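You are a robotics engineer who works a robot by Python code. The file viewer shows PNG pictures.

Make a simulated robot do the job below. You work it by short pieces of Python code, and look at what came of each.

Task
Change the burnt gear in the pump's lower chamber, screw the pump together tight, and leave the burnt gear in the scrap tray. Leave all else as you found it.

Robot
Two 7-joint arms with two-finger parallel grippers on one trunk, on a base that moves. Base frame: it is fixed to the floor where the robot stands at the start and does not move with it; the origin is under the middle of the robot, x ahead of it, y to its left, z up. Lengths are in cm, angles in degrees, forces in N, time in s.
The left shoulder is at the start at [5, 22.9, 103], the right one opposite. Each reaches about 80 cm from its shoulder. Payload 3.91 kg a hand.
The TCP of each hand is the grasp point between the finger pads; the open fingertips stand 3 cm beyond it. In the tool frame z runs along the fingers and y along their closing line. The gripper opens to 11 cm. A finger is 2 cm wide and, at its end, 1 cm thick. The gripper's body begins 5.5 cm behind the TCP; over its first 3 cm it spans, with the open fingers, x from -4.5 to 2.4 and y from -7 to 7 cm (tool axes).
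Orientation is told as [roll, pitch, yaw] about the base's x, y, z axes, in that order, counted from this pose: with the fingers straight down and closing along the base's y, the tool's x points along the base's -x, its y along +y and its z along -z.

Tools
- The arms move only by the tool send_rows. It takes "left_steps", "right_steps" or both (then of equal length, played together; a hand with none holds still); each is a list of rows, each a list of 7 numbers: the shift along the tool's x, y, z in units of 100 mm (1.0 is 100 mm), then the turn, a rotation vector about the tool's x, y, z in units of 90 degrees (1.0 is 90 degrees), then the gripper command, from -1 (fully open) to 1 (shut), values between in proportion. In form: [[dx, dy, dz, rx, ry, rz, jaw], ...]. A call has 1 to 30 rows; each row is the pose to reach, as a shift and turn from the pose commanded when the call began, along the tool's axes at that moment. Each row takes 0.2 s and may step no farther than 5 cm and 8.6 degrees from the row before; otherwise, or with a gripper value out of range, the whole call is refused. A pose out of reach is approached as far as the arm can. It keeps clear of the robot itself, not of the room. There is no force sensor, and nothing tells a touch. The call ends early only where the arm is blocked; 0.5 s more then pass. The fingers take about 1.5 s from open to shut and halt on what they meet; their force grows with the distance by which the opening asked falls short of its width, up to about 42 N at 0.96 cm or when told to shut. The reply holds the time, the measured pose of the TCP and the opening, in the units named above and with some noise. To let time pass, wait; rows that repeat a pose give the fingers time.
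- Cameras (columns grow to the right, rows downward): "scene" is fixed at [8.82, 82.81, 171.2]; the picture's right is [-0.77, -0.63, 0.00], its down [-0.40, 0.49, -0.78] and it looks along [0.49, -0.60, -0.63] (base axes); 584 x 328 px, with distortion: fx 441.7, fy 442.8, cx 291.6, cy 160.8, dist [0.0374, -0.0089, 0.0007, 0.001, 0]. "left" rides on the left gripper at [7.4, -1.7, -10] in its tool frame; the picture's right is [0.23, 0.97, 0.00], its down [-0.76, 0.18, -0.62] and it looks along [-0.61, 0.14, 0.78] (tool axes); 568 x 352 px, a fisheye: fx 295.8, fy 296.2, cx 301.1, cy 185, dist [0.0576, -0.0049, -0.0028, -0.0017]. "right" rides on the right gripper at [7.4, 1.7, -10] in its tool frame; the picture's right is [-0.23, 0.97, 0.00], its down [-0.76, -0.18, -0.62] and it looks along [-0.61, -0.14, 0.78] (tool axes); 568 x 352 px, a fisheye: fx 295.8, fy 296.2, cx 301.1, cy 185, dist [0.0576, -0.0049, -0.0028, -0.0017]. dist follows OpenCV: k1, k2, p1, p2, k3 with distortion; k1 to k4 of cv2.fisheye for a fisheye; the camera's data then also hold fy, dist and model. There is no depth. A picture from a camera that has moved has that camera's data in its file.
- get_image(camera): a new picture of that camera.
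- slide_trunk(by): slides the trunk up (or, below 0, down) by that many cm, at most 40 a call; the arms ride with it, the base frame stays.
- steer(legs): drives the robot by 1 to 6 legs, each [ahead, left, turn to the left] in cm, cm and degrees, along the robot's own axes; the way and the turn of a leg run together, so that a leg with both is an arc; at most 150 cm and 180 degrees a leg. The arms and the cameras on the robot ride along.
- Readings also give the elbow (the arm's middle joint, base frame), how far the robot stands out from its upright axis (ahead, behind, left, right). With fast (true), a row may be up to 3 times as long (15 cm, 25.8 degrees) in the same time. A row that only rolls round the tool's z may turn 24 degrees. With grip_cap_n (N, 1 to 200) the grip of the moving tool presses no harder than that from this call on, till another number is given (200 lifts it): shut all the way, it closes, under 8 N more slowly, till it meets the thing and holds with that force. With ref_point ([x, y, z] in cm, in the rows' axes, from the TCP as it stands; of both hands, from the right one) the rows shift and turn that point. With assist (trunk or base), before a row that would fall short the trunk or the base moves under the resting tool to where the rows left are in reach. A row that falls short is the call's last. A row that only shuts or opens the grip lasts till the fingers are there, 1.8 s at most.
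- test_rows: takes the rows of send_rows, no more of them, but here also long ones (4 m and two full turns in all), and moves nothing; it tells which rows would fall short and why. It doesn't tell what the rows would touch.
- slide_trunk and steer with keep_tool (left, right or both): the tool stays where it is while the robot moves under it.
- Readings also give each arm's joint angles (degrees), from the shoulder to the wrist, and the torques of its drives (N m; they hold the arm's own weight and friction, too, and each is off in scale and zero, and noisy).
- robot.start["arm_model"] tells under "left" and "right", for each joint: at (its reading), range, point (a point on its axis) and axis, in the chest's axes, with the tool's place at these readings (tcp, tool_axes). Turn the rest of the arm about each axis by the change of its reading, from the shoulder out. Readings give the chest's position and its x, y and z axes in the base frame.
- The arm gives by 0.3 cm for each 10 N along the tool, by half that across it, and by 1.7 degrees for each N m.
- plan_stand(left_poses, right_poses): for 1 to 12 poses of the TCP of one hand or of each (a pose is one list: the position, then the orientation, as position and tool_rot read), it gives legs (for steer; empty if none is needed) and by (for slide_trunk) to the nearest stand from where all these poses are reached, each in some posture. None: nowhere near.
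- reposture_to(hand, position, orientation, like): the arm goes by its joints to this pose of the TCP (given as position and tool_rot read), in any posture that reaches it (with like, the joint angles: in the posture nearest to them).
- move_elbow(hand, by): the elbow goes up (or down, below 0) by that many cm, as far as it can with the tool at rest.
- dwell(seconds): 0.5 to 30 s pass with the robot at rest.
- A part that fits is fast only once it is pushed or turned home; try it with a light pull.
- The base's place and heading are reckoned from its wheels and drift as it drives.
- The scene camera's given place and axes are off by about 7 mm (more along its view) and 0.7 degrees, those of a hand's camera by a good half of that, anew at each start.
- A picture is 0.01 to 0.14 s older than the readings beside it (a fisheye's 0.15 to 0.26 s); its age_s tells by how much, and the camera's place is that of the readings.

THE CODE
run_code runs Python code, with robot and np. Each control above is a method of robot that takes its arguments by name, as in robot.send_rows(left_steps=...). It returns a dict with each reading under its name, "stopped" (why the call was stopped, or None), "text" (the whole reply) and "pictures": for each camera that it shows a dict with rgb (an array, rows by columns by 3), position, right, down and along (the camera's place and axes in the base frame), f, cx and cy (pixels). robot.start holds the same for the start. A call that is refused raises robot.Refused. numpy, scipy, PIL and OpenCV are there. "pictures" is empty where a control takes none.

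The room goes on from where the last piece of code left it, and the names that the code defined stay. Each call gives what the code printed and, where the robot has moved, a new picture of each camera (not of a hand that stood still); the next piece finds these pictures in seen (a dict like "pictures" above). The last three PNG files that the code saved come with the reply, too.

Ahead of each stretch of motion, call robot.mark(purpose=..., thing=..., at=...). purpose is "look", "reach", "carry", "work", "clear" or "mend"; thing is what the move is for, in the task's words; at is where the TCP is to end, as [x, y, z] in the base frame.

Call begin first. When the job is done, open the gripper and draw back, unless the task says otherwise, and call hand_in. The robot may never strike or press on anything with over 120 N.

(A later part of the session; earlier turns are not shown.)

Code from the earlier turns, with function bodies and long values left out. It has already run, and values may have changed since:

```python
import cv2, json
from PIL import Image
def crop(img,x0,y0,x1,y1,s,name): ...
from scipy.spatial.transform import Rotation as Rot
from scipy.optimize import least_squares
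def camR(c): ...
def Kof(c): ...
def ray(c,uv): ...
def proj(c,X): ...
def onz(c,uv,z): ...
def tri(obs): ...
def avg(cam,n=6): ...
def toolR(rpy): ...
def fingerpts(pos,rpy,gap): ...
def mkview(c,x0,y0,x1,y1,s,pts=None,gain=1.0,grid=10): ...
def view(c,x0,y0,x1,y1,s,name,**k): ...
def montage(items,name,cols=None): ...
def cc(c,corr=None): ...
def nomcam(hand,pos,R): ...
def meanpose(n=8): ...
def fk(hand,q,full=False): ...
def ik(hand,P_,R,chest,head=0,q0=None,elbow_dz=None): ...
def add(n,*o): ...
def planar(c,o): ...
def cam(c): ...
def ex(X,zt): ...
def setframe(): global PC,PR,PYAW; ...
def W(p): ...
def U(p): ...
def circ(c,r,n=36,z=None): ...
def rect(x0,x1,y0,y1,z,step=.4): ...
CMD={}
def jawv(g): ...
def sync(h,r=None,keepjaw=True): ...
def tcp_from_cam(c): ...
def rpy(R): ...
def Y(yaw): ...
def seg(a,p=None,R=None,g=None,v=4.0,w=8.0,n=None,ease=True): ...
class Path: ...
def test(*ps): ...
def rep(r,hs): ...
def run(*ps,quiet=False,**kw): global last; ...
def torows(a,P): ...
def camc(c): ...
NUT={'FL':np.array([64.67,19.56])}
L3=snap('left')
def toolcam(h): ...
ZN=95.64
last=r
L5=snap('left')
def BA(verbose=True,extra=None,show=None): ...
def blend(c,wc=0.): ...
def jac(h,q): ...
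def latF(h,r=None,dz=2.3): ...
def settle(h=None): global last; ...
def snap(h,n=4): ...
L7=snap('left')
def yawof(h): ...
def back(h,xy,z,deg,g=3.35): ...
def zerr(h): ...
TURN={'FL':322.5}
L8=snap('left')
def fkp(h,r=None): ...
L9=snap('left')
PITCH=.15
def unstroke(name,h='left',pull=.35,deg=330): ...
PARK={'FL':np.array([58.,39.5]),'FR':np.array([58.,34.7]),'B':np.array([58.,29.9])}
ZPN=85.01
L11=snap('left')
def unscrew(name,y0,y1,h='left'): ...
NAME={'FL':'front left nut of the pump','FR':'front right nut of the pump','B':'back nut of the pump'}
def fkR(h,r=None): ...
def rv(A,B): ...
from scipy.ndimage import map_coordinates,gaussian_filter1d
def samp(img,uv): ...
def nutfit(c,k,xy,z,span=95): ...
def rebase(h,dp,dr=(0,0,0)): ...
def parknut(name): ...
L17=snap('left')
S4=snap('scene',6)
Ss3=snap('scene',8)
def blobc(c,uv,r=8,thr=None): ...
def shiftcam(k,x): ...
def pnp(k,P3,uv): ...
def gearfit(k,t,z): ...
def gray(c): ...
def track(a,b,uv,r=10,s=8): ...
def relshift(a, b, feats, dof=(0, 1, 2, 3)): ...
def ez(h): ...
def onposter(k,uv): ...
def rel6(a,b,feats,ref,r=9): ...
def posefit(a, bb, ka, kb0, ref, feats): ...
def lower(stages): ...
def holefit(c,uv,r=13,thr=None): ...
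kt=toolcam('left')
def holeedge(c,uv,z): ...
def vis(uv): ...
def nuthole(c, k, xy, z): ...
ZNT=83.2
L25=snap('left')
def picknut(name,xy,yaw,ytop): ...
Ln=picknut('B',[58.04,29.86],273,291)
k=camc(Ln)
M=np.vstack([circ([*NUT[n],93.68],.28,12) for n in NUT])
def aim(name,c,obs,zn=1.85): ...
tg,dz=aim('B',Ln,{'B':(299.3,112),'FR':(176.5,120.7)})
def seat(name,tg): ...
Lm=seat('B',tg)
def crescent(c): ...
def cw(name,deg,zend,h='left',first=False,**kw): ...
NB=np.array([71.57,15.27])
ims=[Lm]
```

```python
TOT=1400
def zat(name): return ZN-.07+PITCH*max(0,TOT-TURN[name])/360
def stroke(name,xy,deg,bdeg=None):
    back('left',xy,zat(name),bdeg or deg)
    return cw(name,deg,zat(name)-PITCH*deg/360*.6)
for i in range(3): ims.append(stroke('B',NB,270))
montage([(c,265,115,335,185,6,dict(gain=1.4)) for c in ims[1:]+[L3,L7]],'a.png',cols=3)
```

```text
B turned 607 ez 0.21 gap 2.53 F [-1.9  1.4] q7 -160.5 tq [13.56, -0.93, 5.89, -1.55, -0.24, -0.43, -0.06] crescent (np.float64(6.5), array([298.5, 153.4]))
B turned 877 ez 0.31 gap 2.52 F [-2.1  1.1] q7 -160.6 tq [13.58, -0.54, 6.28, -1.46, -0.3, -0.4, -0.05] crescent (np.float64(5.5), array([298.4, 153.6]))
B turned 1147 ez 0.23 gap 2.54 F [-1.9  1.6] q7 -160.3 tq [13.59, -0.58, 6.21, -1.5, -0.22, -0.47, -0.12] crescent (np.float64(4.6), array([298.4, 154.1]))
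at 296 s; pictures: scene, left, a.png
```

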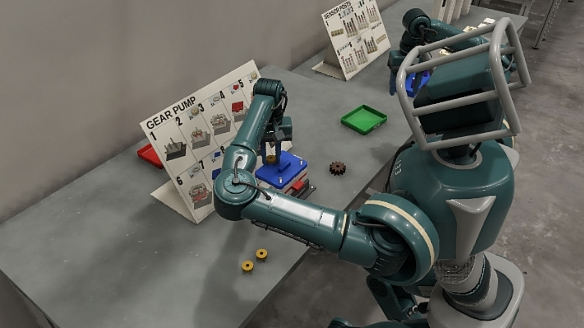

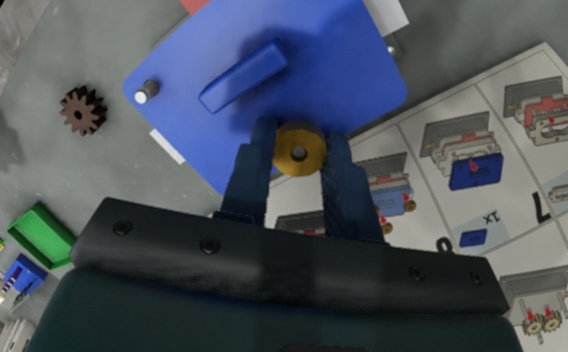

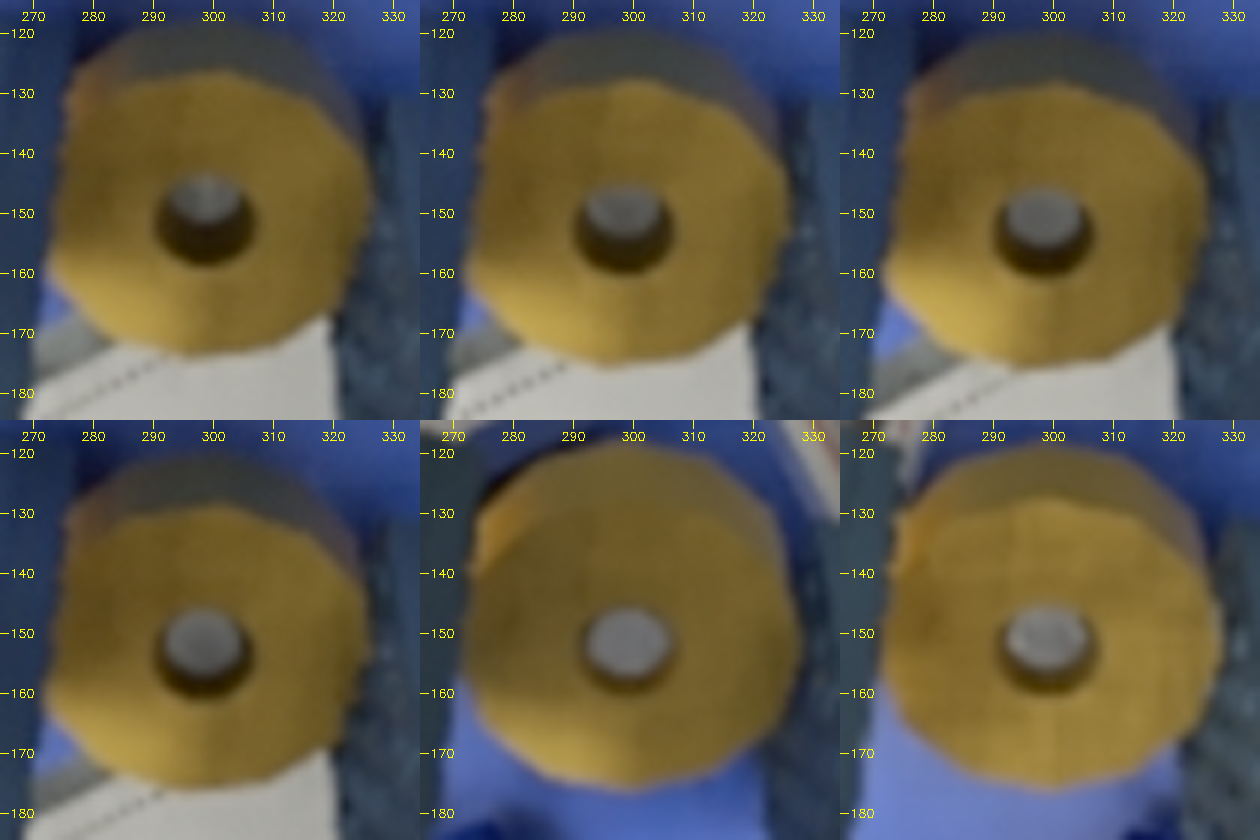

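```python
NB=np.array([71.55,15.27])
back('left',NB,zat('B'),335)
c=cw('B',190,zat('B')-.06,grip_cap_n=200)
def creep(name,step,maxn,lim=-.4):
    for i in range(maxn):
        if last['left_joint angles'][6]-step<-168: print('out of range');return False
        run(Path('left').roll(-step,w=max(step/2,5)),quiet=True);TURN[name]+=step;t=last['left_joint torques'][6]
        print(TURN[name],'t7',t,'yaw err',round(rv(toolR(last['left_tool_rot']),CMD['left']['R'])[2],1),'gap',last['left_finger_gap'])
        if t<lim: return True
    return False
print(creep('B',15,9))
settle();c=snap('left');print(crescent(c),last['left_joint torques']);montage([(x,265,115,335,185,7,dict(gain=1.4)) for x in (c,L3)],'a.png')
```

```text
B turned 1337 ez 0.14 gap 2.69 F [-0.4  0.1] q7 -16.5 tq [13.43, -0.05, 5.7, -1.57, -0.06, -0.06, -0.06] crescent (np.float64(6.8), array([307.1, 155.4]))
1352 t7 -0.08 yaw err -0.1 gap 2.69
1367 t7 -0.05 yaw err -0.2 gap 2.69
1382 t7 -0.09 yaw err -0.0 gap 2.69
1397 t7 -0.07 yaw err -0.2 gap 2.69
1412 t7 -0.07 yaw err -0.0 gap 2.69
1427 t7 -0.08 yaw err -0.0 gap 2.69
1442 t7 -0.18 yaw err 0.1 gap 2.69
1457 t7 -0.28 yaw err 0.1 gap 2.69
1472 t7 -0.11 yaw err -0.0 gap 2.63
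False
(np.float64(3.5), array([298.8, 152.8])) [13.6, 0.39, 5.61, -1.12, 0.06, 0.12, -0.06]
at 310 s; pictures: scene, left, a.png
```

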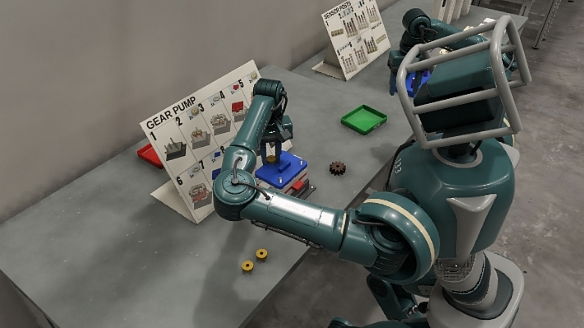

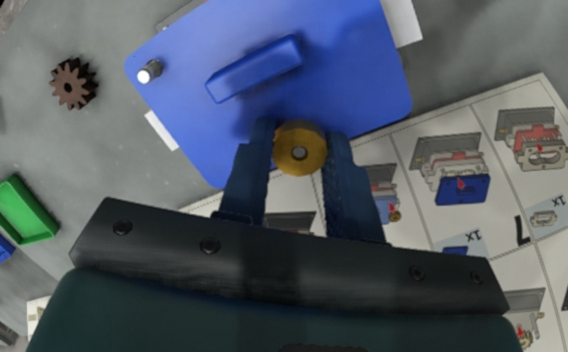

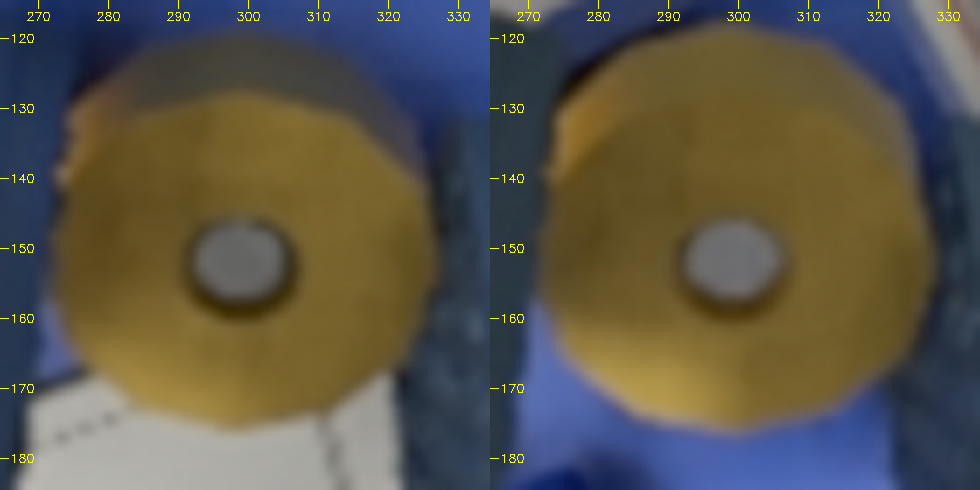

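```python
c0=c
run(Path('left').roll(-10,w=10));TURN['B']+=10;settle();print(last['left_joint torques'],last['left_finger_gap'])
c1=snap('left',6)
def topview(c,k,xy,z,s=200,r=1.8):
    g=np.linspace(-r,r,int(2*r*s));X,Y_=np.meshgrid(g,g);P3=np.stack([xy[0]-Y_,xy[1]-X,np.full(X.shape,z)],-1)
    uv=proj(k,P3.reshape(-1,3)).reshape(*X.shape,2).astype(np.float32);a=cv2.remap(c['rgb'],uv[...,0],uv[...,1],cv2.INTER_CUBIC)
    return (255*(a/255.)**(1/1.5)).astype(np.uint8)
o=[]
for x in (c0,c1):
    k=camc(x);h=nuthole(x,k,NB,93.8);print(rpy(x['cmd']['R'])[2].round(1),h,nutfit(x,k,h[:2],93.8,span=50),crescent(x));o.append(topview(x,k,h[:2],93.8))
Image.fromarray(np.hstack(o)).save('a.png')
```

```text
left t 310.7 [71.64, 15.33, 95.88] [0.0, -0.1, -45.6] err [0.09 0.06 0.26] [-0.1 -0.1  0.4] gap 2.52 
   q [99.4, 27.2, -81.8, 91.6, -81.1, 102.1, -159.6] tq [13.51, -0.21, 5.7, -0.79, -0.08, 0.2, -0.22] elb [58.05, 41.42, 108.03] chest z 103.23
[13.68, 0.13, 5.42, -0.85, 0.0, 0.08, -0.18] 2.48
-36.0 [71.53155109 15.29364257  0.43204414] (array([71.52654642, 15.2752275 ]), np.float64(1.3233572057681295), np.float64(20.79135603737419), np.float64(0.007913811328901113)) (np.float64(3.5), array([298.8, 152.8]))
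-46.0 [71.53165272 15.29550531  0.43032683] (array([71.41217416, 15.33502883]), np.float64(1.434171212241073), np.float64(28.13592143150659), np.float64(0.02798754280805618)) (np.float64(3.5), array([298.8, 152.7]))
at 311 s; pictures: scene, left, a.png
```

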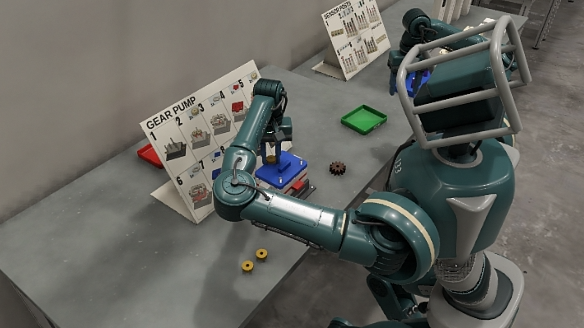

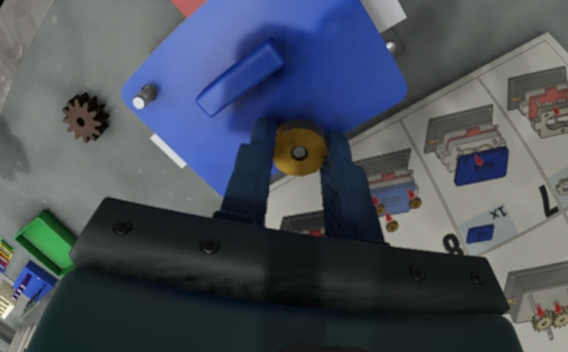

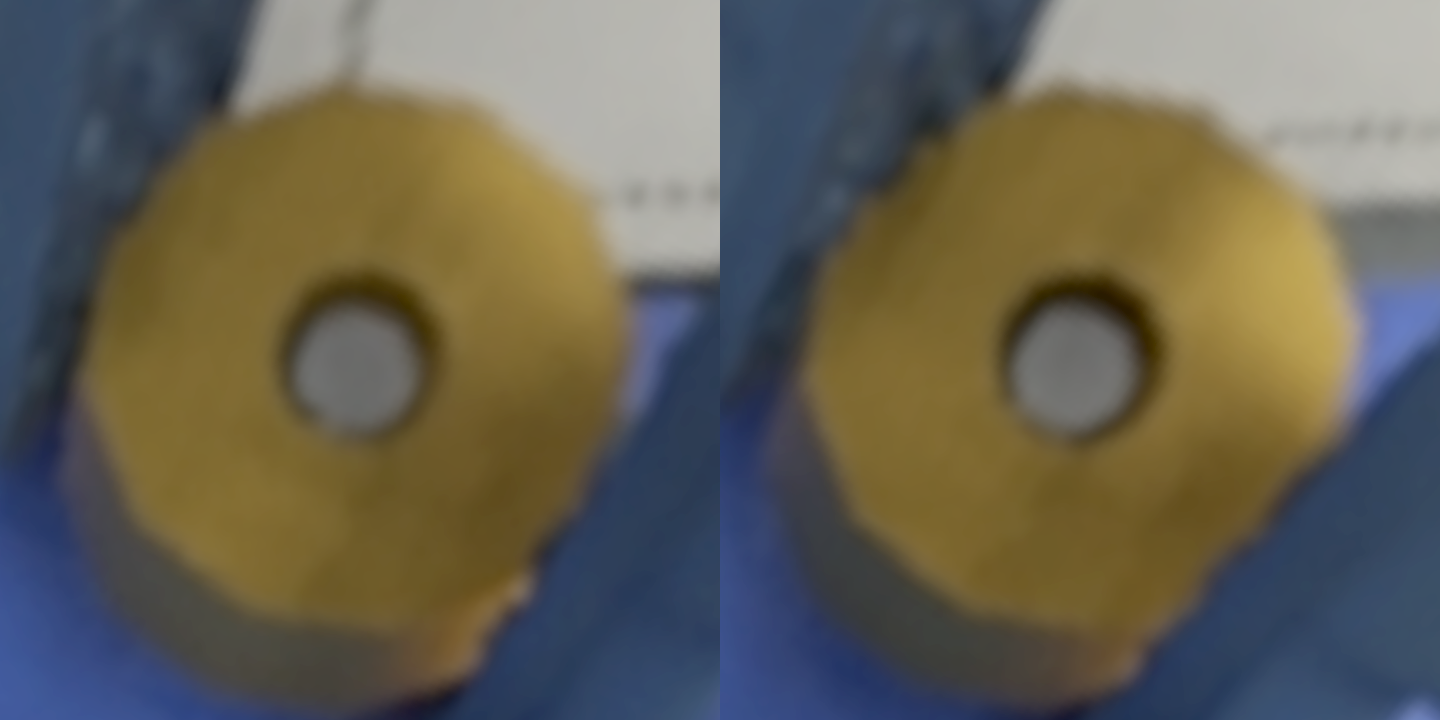

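```python
run(Path('left').grip(3.35).to(R=Y(-39.2),n=1),quiet=True);settle()
c2=snap('left',6);k=camc(c2);h=nuthole(c2,k,NB,93.8);print('open',nutfit(c2,k,h[:2],93.8,span=70));o=[topview(c2,k,h[:2],93.8,s=130)]
run(Path('left').grip(0),quiet=True);print(last['left_finger_gap'],last['left_joint torques'][6])
for d in (3,4):
    run(Path('left').roll(-d,w=8),quiet=True);print(d,'t7',last['left_joint torques'][6],'gap',last['left_finger_gap'],'yaw err',round(rv(toolR(last['left_tool_rot']),CMD['left']['R'])[2],1),last['left_joint angles'][6])
run(Path('left').grip(3.6),quiet=True);settle()
c3=snap('left',6);k=camc(c3);h=nuthole(c3,k,NB,93.8);print('after',nutfit(c3,k,h[:2],93.8,span=70));o.append(topview(c3,k,h[:2],93.8,s=130))
k=camc(L17);h=nuthole(L17,k,NB,93.8);print('start',nutfit(L17,k,h[:2],93.8,span=70));o.append(topview(L17,k,h[:2],93.8,s=130))
Image.fromarray(np.hstack(o)).save('a.png')
```

```text
open (array([71.50376117, 15.28114581]), np.float64(1.3237640028067073), np.float64(22.656908062923684), np.float64(0.017957543162293386))
2.59 -0.02
3 t7 0.07 gap 2.55 yaw err -0.1 -156.2
4 t7 -0.25 gap 2.49 yaw err 0.3 -160.1
after (array([71.4840961 , 15.28514865]), np.float64(1.3501229309313079), np.float64(20.156801096729694), np.float64(0.024640601358774765))
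start (array([71.50965768, 15.17301983]), np.float64(1.3281308499651612), np.float64(19.664538730794106), np.float64(0.02938349827502441))
at 316 s; pictures: scene, left, a.png
```

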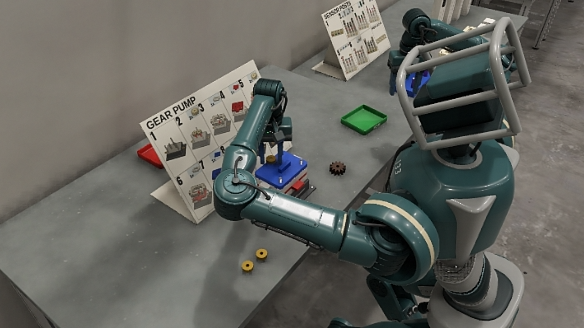

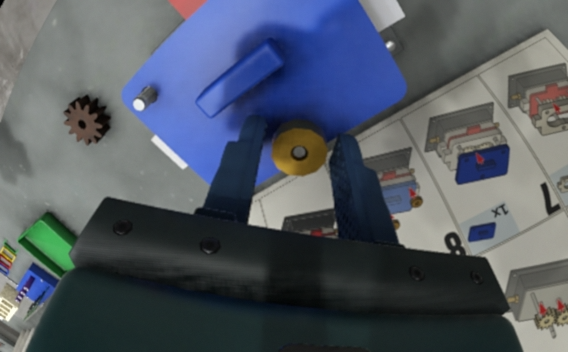

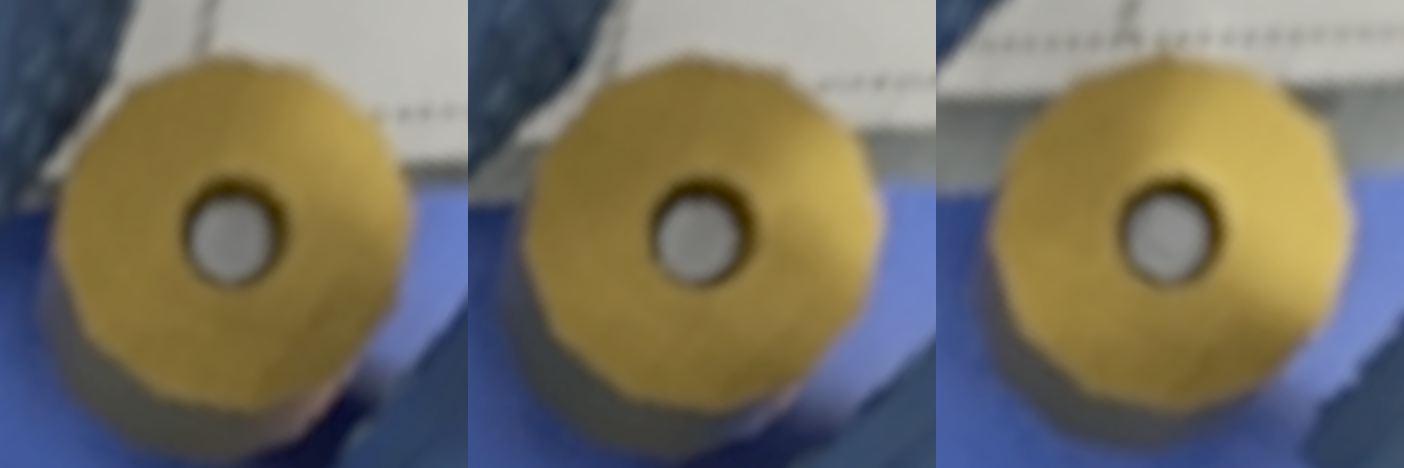

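```python
k=camc(L25);h=nuthole(L25,k,PARK['FR'],ZNT);f_=nutfit(L25,k,h[:2],ZNT,span=170);print(h,f_)
def gonut(name,xy,yaw,dyaw):
    a=CMD['left']['p']
    robot.mark(purpose='clear',thing='nut of the pump, now tight',at=[a[0],a[1],98.3])
    run(Path('left').to([a[0],a[1],98.0],n=1),quiet=True)
    robot.mark(purpose='reach',thing=NAME[name],at=[*xy,ZPN])
    p=Path('left').curve([[a[0]-2,a[1]+3,100],[xy[0]+.5,xy[1]-2,99],[*xy,92],[*xy,87.2]],R=dyaw,g=3.7,w=23,r=3,t1=.8)
    test(p);run(p,fast=True);settle()
    c=snap('left');k=camc(c);h=nuthole(c,k,xy,ZNT);f=nutfit(c,k,h[:2],ZNT);print(h,f)
    view(c,200,0,400,200,4,'a.png',gain=1.1,pts=proj(k,circ([*h[:2],ZNT],1.4)));return c,h,f
yw=f_[2]+30*round((272-f_[2])/30);print(yw)
Lg,h,f=gonut('FR',h[:2],yw,yw-yawof('left'))
```

```text
[57.92162632 34.59338205  0.41254795] (array([57.93196679, 34.627267  ]), np.float64(1.402803977008075), np.float64(4.5240880601158855), np.float64(0.013895535853028213))
274.5240880601159
every row is in reach
left t 320.3 [58.06, 34.61, 87.31] [0.1, 0.0, -85.5] err [0.14 0.02 0.11] [ 0.  -0.1 -0. ] gap 3.6 
   q [125.0, 73.0, -121.2, 131.1, -81.1, 85.6, 149.5] tq [7.42, -4.12, 4.54, -1.26, 0.01, 0.05, -0.07] elb [39.44, 58.38, 108.57] chest z 103.09
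[57.82346478 34.69799352  0.40901811] (array([57.84363363, 34.6530194 ]), np.float64(1.3686263686024853), np.float64(3.8803329472884363), np.float64(0.017574459113326172))
at 321 s; pictures: scene, left, a.png
```

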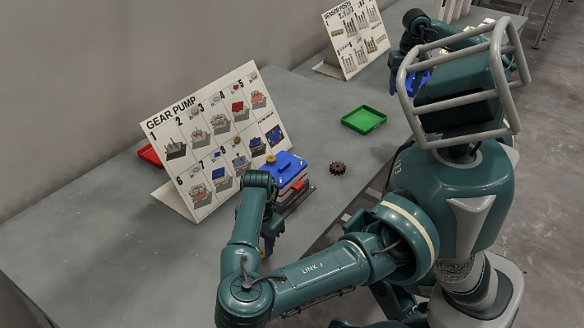

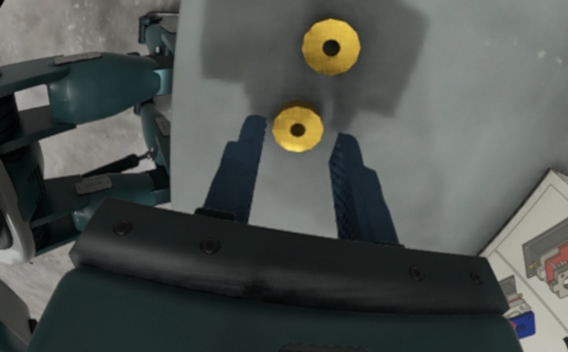

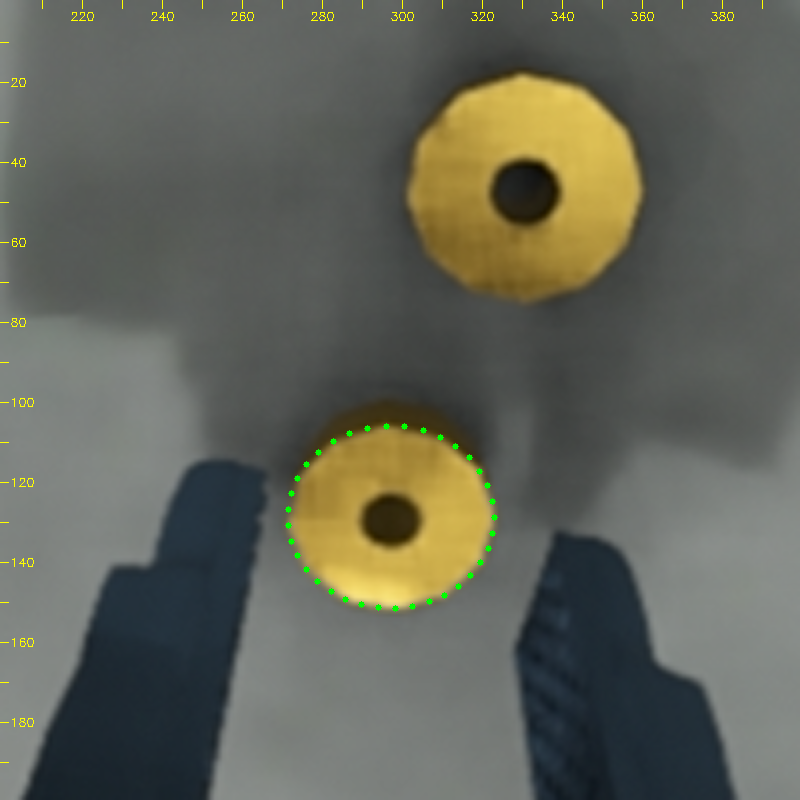

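```python
Ln=picknut('FR',[57.83,34.68],274.2,274.2);k=camc(Ln)
M=np.vstack([circ([*NUT[n],93.68],.28,12) for n in NUT])
view(Ln,240,0,480,200,6,'a.png',gain=1.1,pts=proj(k,M))
print(nuthole(Ln,kt,(0,0),1.85),nuthole(Ln,k,NUT['B'],93.8))
```

```text
gap 2.61
left t 326.9 [65.03, 10.56, 100.58] [0.0, -0.2, -86.0] err [0.08 0.15 0.28] [-0.2 -0.  -0.2] gap 0.01 
   q [128.3, 21.1, -106.3, 98.3, -54.9, 84.6, 164.5] tq [11.53, 1.43, 4.68, -3.06, -0.11, -0.03, 0.02] elb [53.37, 38.16, 121.08] chest z 103.34
Traceback (most recent call last):
  File "code95", line 2, in <module>
    Ln=picknut('FR',[57.83,34.68],274.2,274.2);k=camc(Ln)
  File "code87", line 9, in picknut
    run(p);assert last['left_finger_gap']>2
                  ^^^^^^^^^^^^^^^^^^^^^^^^^
AssertionError
at 327 s; pictures: scene, left
```

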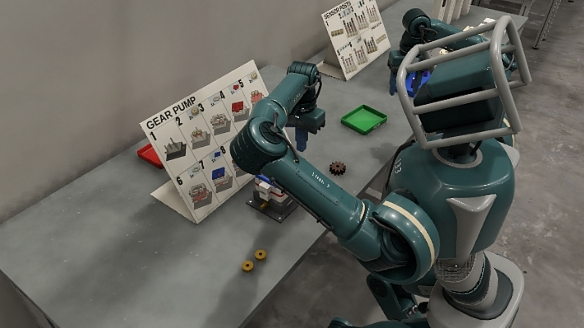

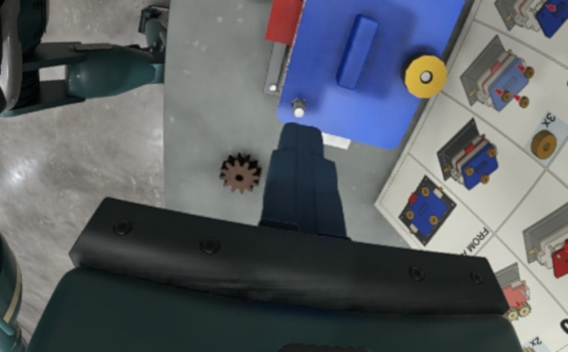

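```python
S6=snap('scene',8);montage([(S4,230,235,285,285,12,dict(gain=1.2)),(S6,230,235,285,285,12,dict(gain=1.2))],'b.png')
def ybl(c,uv,r=7):
    I=c['rgb'].astype(float);u,v=int(uv[0]),int(uv[1]);a=(I[...,0]-I[...,2])[v-r:v+r+1,u-r:u+r+1];w=np.clip(a-35,0,None);yy,xx=np.mgrid[:2*r+1,:2*r+1];return np.array([(w*xx).sum()/w.sum()+u-r,(w*yy).sum()/w.sum()+v-r])
u0=ybl(Ss3,(261,254));u1=ybl(S6,(260,256));d=onz(cam(S6),u1,83)-onz(cam(S6),u0,83);print(u0,u1,d)
xy=np.array([57.83,34.68])+d[:2]
robot.mark(purpose='mend',thing=NAME['FR']+', slipped back onto the table',at=[*xy,85.0])
p=Path('left').curve([[xy[0]+1,xy[1]-3,100],[*xy,92],[*xy,87.2]],g=3.7,r=3)
run(p);settle()
Lg=snap('left');k=camc(Lg);h=nuthole(Lg,k,xy,ZNT);f=nutfit(Lg,k,h[:2],ZNT);print(h,f)
view(Lg,200,0,400,200,4,'a.png',gain=1.1,pts=proj(k,circ([*h[:2],ZNT],1.4)))
```

```text
[261.18918919 253.22439106] [259.96203254 254.20982015] [0.03057339 0.41429852 0.        ]
left t 329.6 [57.89, 35.04, 87.41] [0.1, -0.2, -86.1] err [ 0.03 -0.05  0.21] [-0.2 -0.1 -0.3] gap 3.71 
   q [126.5, 74.2, -122.8, 131.0, -81.1, 85.7, 147.7] tq [6.71, -3.51, 4.53, -1.37, -0.07, -0.03, -0.07] elb [38.64, 58.04, 108.15] chest z 103.0
[57.93524931 34.95723018  0.4115363 ] (array([57.95910427, 34.89957162]), np.float64(1.3882825958240985), np.float64(28.569457476392905), np.float64(0.015464528709439223))
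at 330 s; pictures: scene, left, b.png, a.png
```

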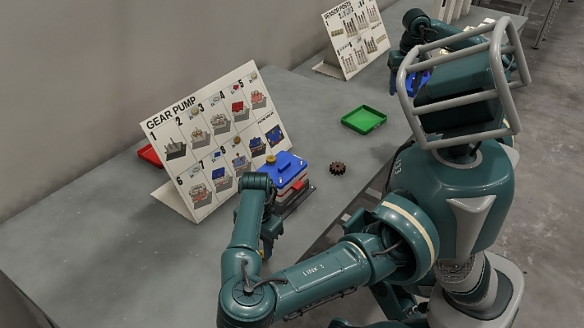

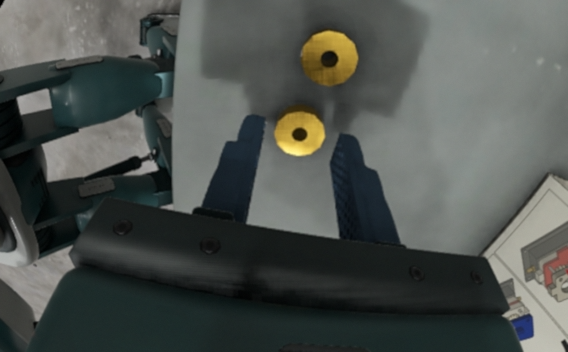

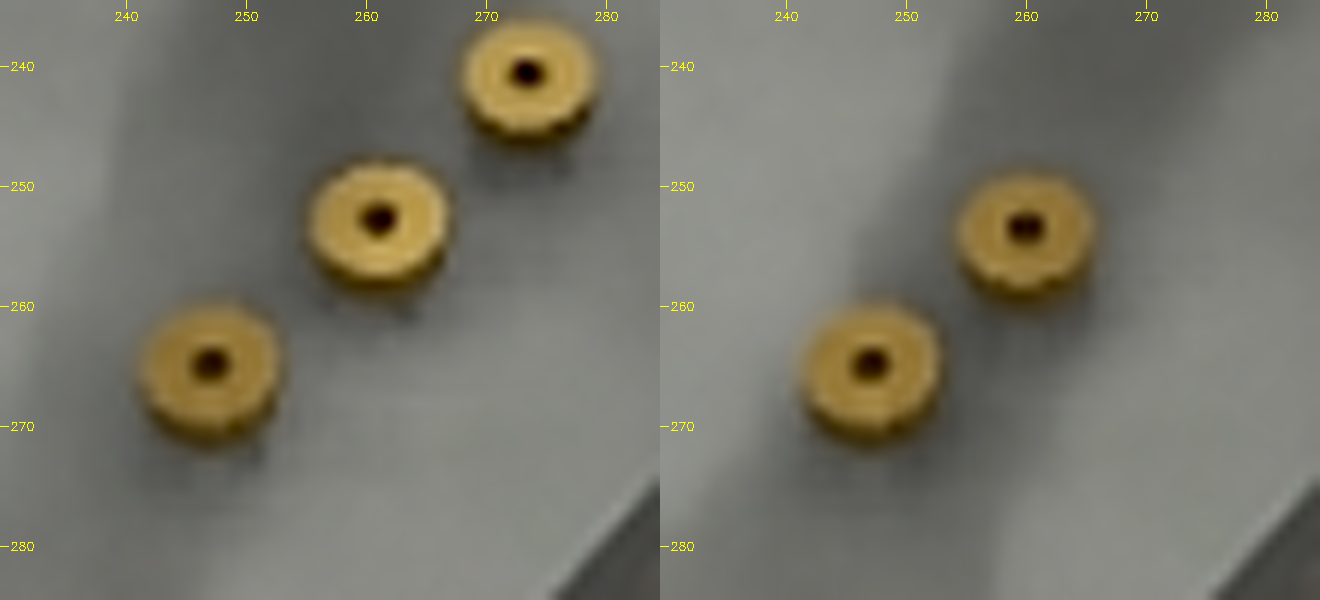

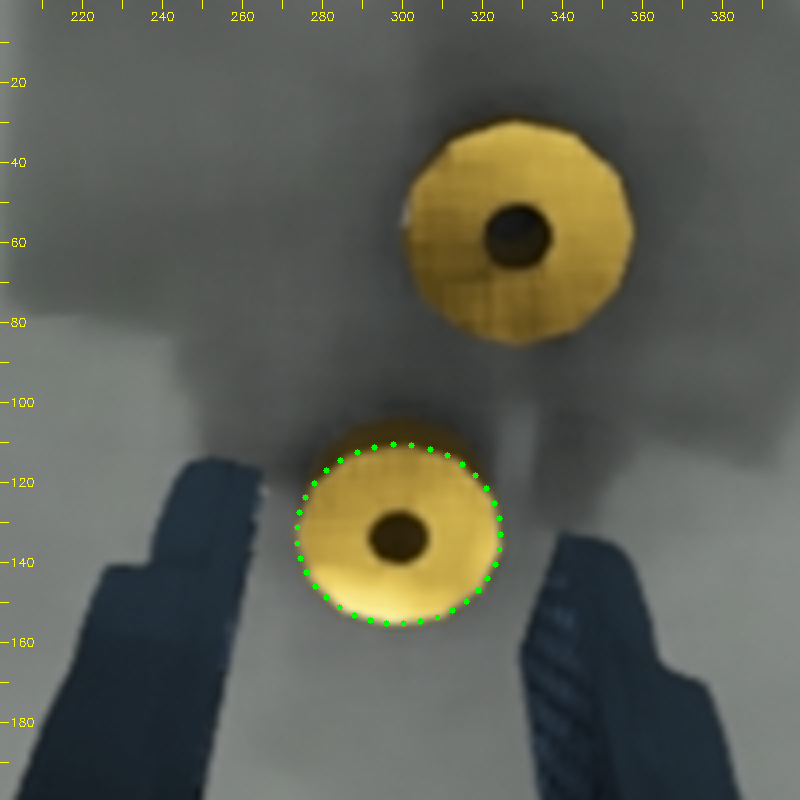

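```python
def picknut(name,xy,yaw,ytop):
    run(Path('left').to([*xy,84.95],R=Y(yaw),v=1.1),quiet=True)
    run(Path('left').grip(0),grip_cap_n=30,quiet=True);print('gap',last['left_finger_gap'])
    robot.mark(purpose='carry',thing=NAME[name],at=[*NUT[name],96.2])
    run(Path('left').by([0,0,.5],n=1).by([0,0,2],n=2).by([0,0,4.5],n=3),quiet=True);print('gap',last['left_finger_gap']);assert last['left_finger_gap']>2
    n=NUT[name];dyaw=(ytop-yaw)
    p=Path('left').curve([[xy[0]+1,xy[1]-3,100.3],[*n,100.3]],R=dyaw,v=2.8,r=3,t0=.1)
    run(p);assert last['left_finger_gap']>2
    settle();return snap('left',6)
Ln=picknut('FR',[57.94,34.95],268.6,276);k=camc(Ln)
M=np.vstack([circ([*NUT[n],93.68],.28,12) for n in NUT])
view(Ln,240,0,480,200,6,'a.png',gain=1.1,pts=proj(k,M))
print(nuthole(Ln,kt,(0,0),1.85),nuthole(Ln,k,NUT['B'],93.8))
```

```text
gap 2.54
gap 2.54
left t 337.5 [64.98, 10.34, 100.6] [-0.1, 0.0, -84.3] err [ 0.03 -0.07  0.3 ] [-0.   0.1 -0.3] gap 2.54 
   q [129.4, 20.6, -107.6, 98.2, -53.9, 84.0, 165.6] tq [11.88, 1.37, 4.67, -3.54, -0.02, -0.06, -0.02] elb [53.19, 38.0, 121.4] chest z 103.05
[0.02554938 0.02655547 0.41812582] [71.54107878 15.22505523  0.43404046]
at 338 s; pictures: scene, left, a.png
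```

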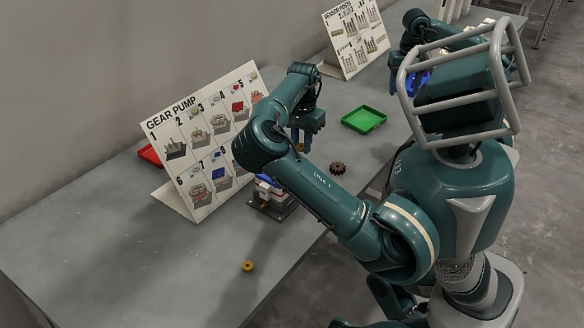

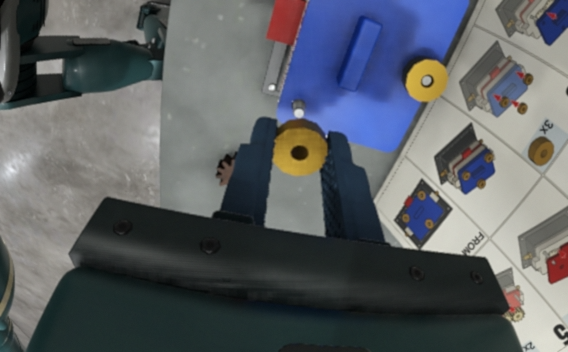

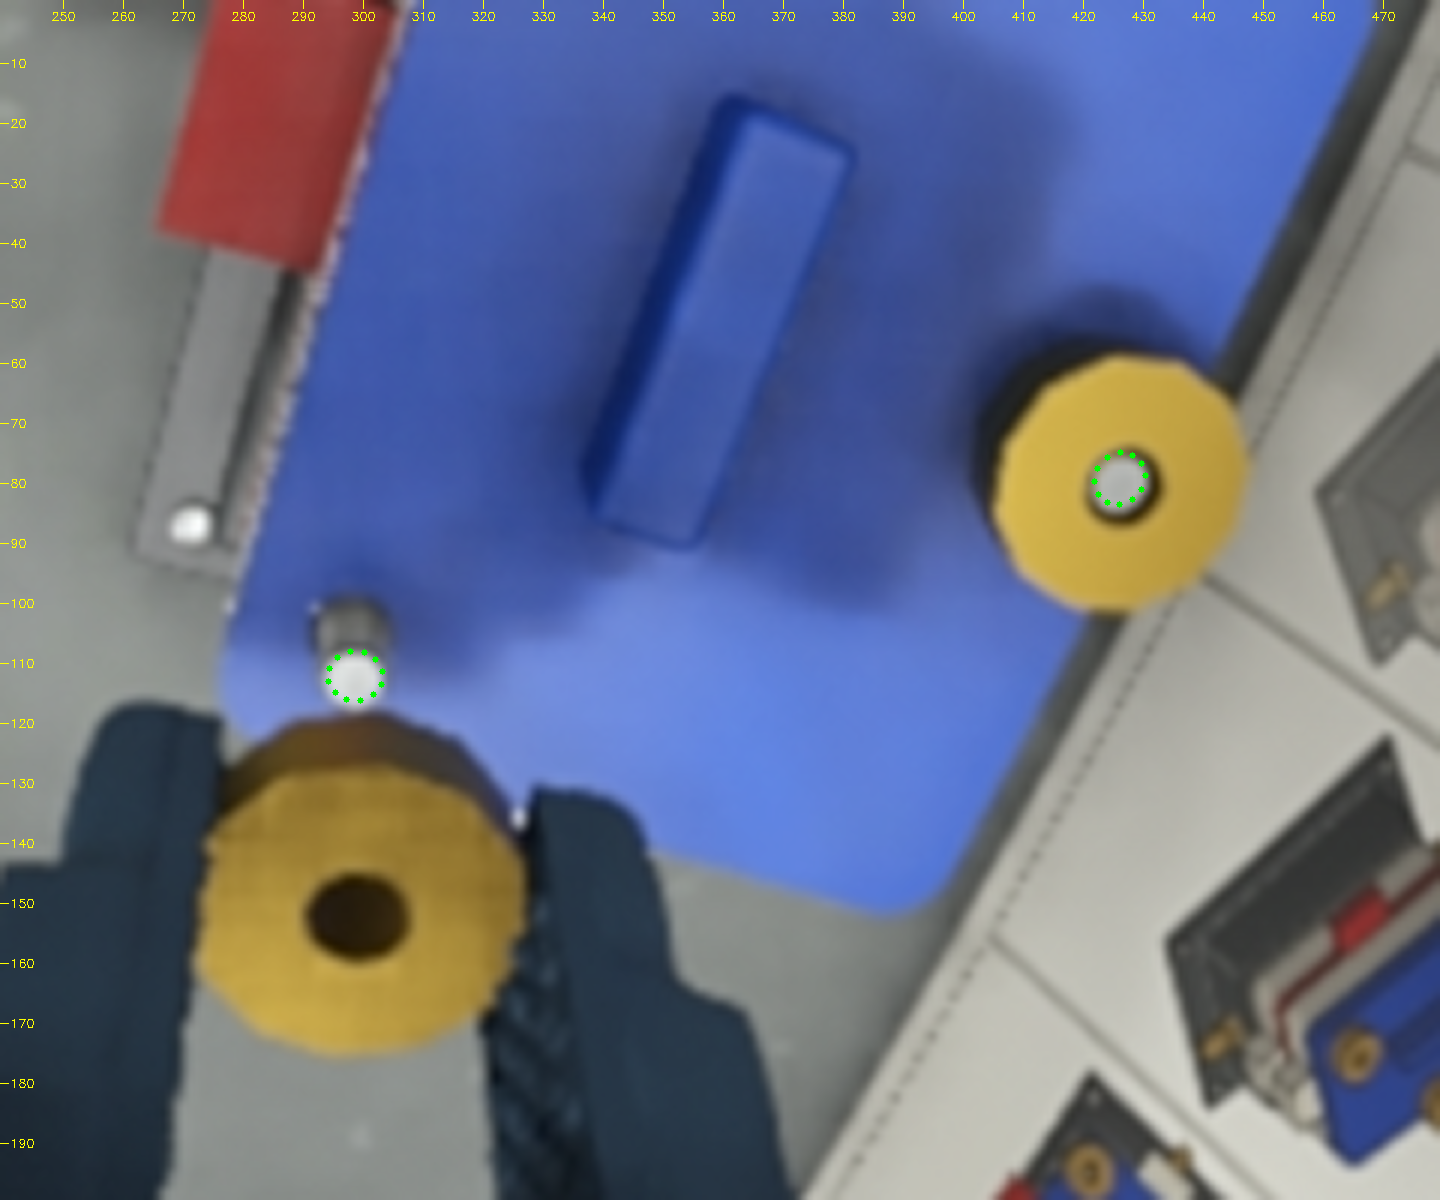

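```python
tg,dz=aim('FR',Ln,{'FR':(298.5,112.6),'B':(426,79.8)},zn=1.8);print(tg,NUT['FR'])
Lm=seat('FR',tg);print(crescent(Lm));ims=[Ln,Lm]
if CMD['left']['p'][2]<96.1 and 8<crescent(Lm)[0]<10.5:
    TURN['FR']=0;NF=NUT['FR'].copy()
    robot.mark(purpose='work',thing=NAME['FR']+': screw it on',at=[*NF,ZN])
    ims.append(cw('FR',334,95.88,first=True,grip_cap_n=30))
montage([(c,265,115,335,185,7,dict(gain=1.4)) for c in ims],'a.png')
```

```text
shift [ 0.004  0.026 -0.011  0.015] stud [64.945 10.385 93.691] hole [0.056 0.019 0.416]
[64.93134706 10.32683637] [64.95 10.41]
e0 0.1 [11.71, 1.1, 4.94, -3.24, 0.0, 0.05, -0.04]
96.65 dz 0.12 F [-0.3 -0.2] [11.7, 0.61, 4.56, -3.27, -0.07, 0.02, 0.01] 2.54
96.0 dz 0.13 F [ 0.9 -0.7] [11.85, 1.29, 4.26, -2.67, 0.13, 0.21, -0.05] 2.54
(np.float64(9.4), array([299.1, 152.5]))
FR turned 334 ez 0.3 gap 2.51 F [ 1.8 -2.2] q7 -157.1 tq [11.18, 0.62, 4.29, -0.65, 0.31, 0.53, -0.11] crescent (np.float64(8.2), array([299.1, 152.6]))
at 344 s; pictures: scene, left, a.png
```

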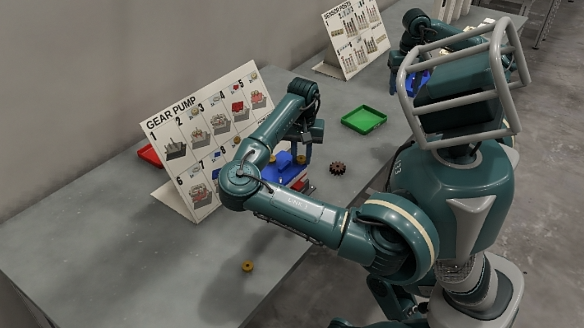

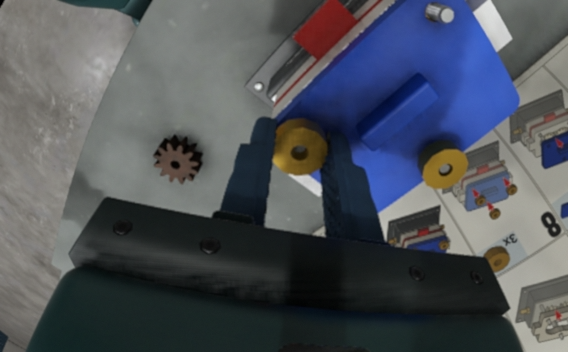

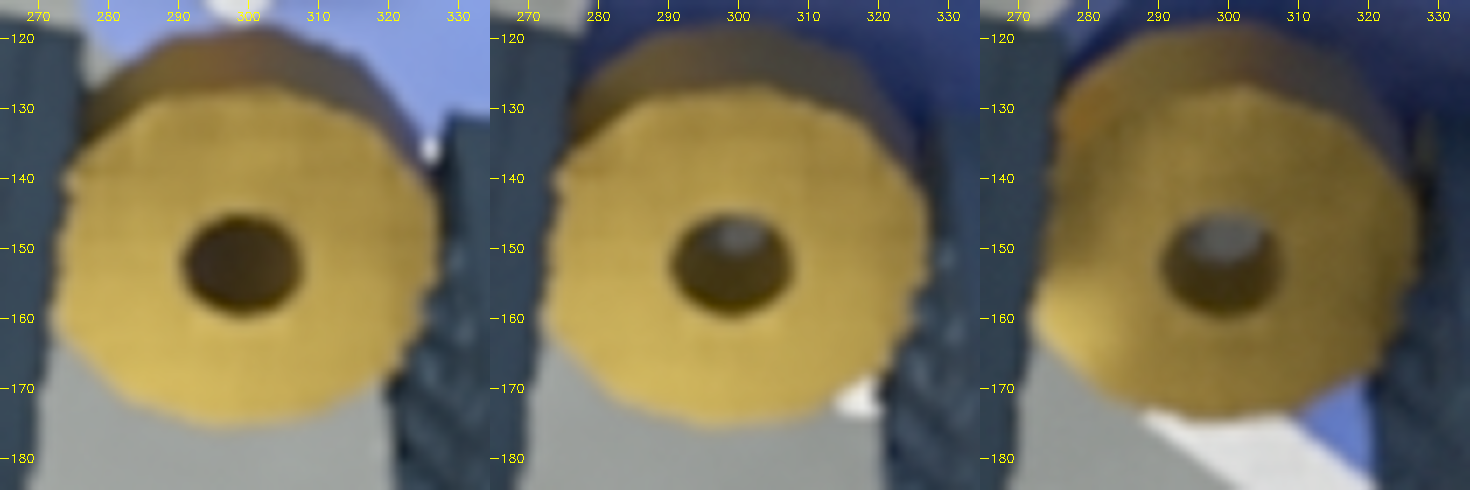

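```python
TOT=1480;NF=np.array([64.97,10.38]);ims=[]
for i in range(3):
    ims.append(stroke('FR',NF,300))
    if last['left_joint torques'][6]<-.2: break
montage([(c,265,115,335,185,7,dict(gain=1.4)) for c in ims],'a.png',cols=3)
```

```text
FR turned 634 ez 0.29 gap 2.67 F [-0.2 -0.1] q7 -157.2 tq [12.4, 0.78, 5.83, -1.24, -0.05, 0.01, -0.06] crescent (np.float64(6.6), array([298.4, 152.3]))
FR turned 934 ez 0.29 gap 2.69 F [-0.2 -0.6] q7 -157.0 tq [12.43, 0.17, 5.44, -1.44, -0.06, 0.13, -0.08] crescent (np.float64(5.7), array([298.4, 152.6]))
FR turned 1234 ez 0.03 gap 2.51 F [-0.2 -0.7] q7 -156.6 tq [12.59, -0.07, 5.62, -1.42, -0.07, 0.13, -0.1] crescent (np.float64(4.1), array([298.7, 153. ]))
at 367 s; pictures: scene, a.png
```

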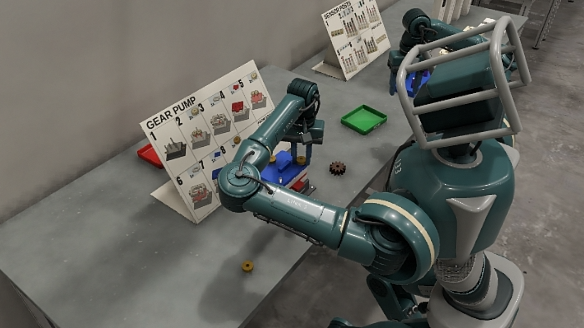

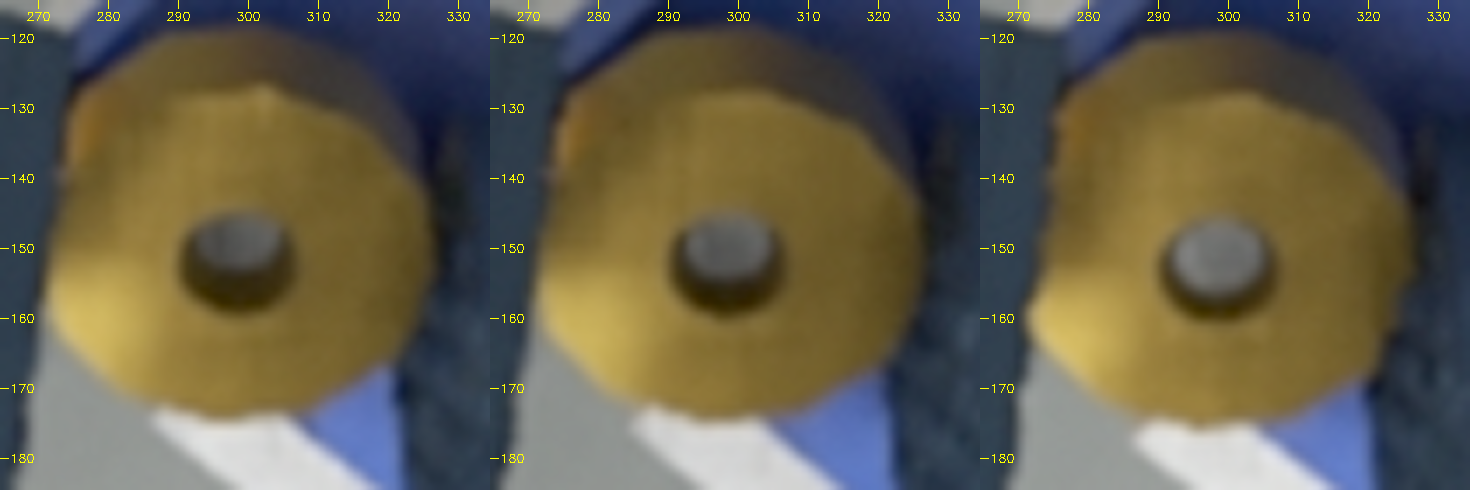

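```python
def finish(name,xy,bdeg,fastdeg):
    back('left',xy,zat(name),bdeg)
    cw(name,fastdeg,ZN-.1,grip_cap_n=200);hits=0
    for i in range(12):
        if last['left_joint angles'][6]-14<-168: print('out of range');break
        run(Path('left').roll(-14,w=14),quiet=True);TURN[name]+=14;t=last['left_joint torques'][6]
        print(TURN[name],'yaw',round(yawof('left'),1),'t7',t,'gap',last['left_finger_gap'])
        if t<-.17: hits+=1
        if hits>=2: break
    settle();return snap('left',6)
cF=finish('FR',NF,300,180);print(crescent(cF),last['left_joint torques'])
k=camc(cF);h=nuthole(cF,k,NF,93.8);print(nutfit(cF,k,h[:2],93.8,span=45))
k1=camc(L11);h1=nuthole(L11,k1,NF,93.8)
Image.fromarray(np.hstack([topview(cF,k,h[:2],93.8,s=150),topview(L11,k1,h1[:2],93.8,s=150)])).save('a.png')
```

```text
FR turned 1414 ez 0.23 gap 2.67 F [-2.1 -2.5] q7 -39.0 tq [12.1, 1.82, 5.21, -2.33, -0.54, 0.45, -0.09] crescent (np.float64(5.5), array([295.3, 159.9]))
1428 yaw 48.0 t7 -0.12 gap 2.67
1442 yaw 34.0 t7 -0.15 gap 2.67
1456 yaw 20.0 t7 -0.25 gap 2.67
1470 yaw 6.0 t7 -0.36 gap 2.67
(np.float64(3.5), array([298.2, 155.1])) [12.95, 0.66, 5.43, -2.57, -0.78, 0.04, -0.32]
(array([64.97414989, 10.42616445]), np.float64(1.3408529347034472), np.float64(25.372814419189535), np.float64(0.005937905175906922))
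at 376 s; pictures: scene, left, a.png
```

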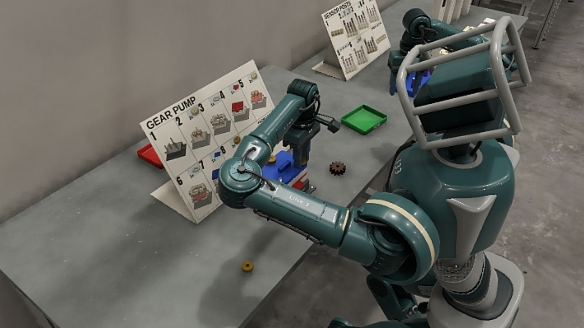

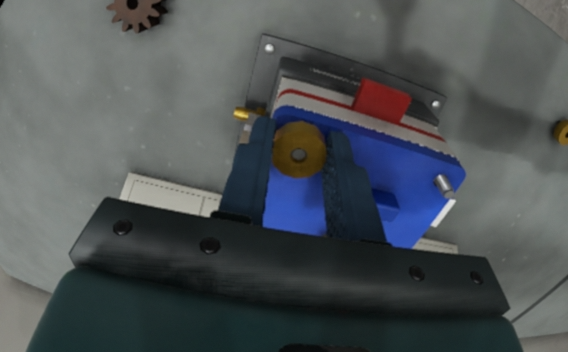

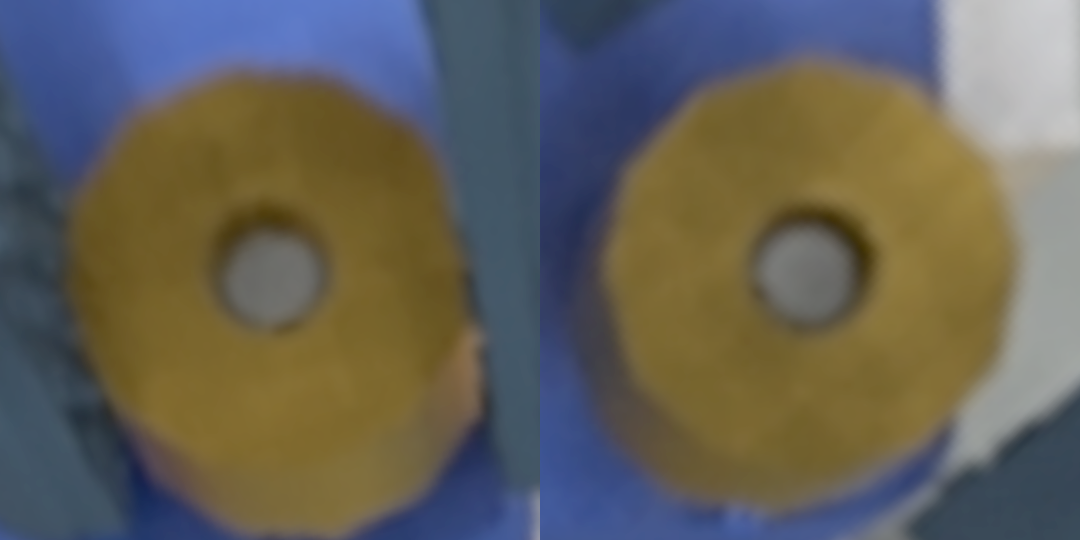

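```python
o=[]
for i in range(4):
    run(Path('left').roll(-7,w=7),quiet=True);TURN['FR']+=7;t=last['left_joint torques'][6];g=last['left_finger_gap'];settle()
    c=snap('left',3);k=camc(c);h=nuthole(c,k,NF,93.8);f=nutfit(c,k,h[:2],93.8,span=45)
    print(TURN['FR'],'yaw',round(yawof('left'),1),last['left_tool_rot'][2],'t7',t,last['left_joint torques'][6],'gap',g,last['left_finger_gap'],'flats',round(f[2],1),round(f[3],3));o.append(topview(c,k,h[:2],93.8,s=100))
    if t<-.8 or g<2.6: break
Image.fromarray(np.hstack(o)).save('a.png')
```

```text
1477 yaw -1.0 -0.7 t7 -0.46 -0.39 gap 2.66 2.66 flats 20.5 0.008
1484 yaw -8.0 -7.9 t7 -0.39 -0.28 gap 2.7 2.7 flats 19.5 0.009
1491 yaw -15.0 -15.1 t7 -0.25 -0.13 gap 2.67 2.66 flats 20.9 0.009
1498 yaw -22.0 -22.0 t7 -0.11 0.01 gap 2.63 2.6 flats 21.8 0.011
at 381 s; pictures: scene, left, a.png
```

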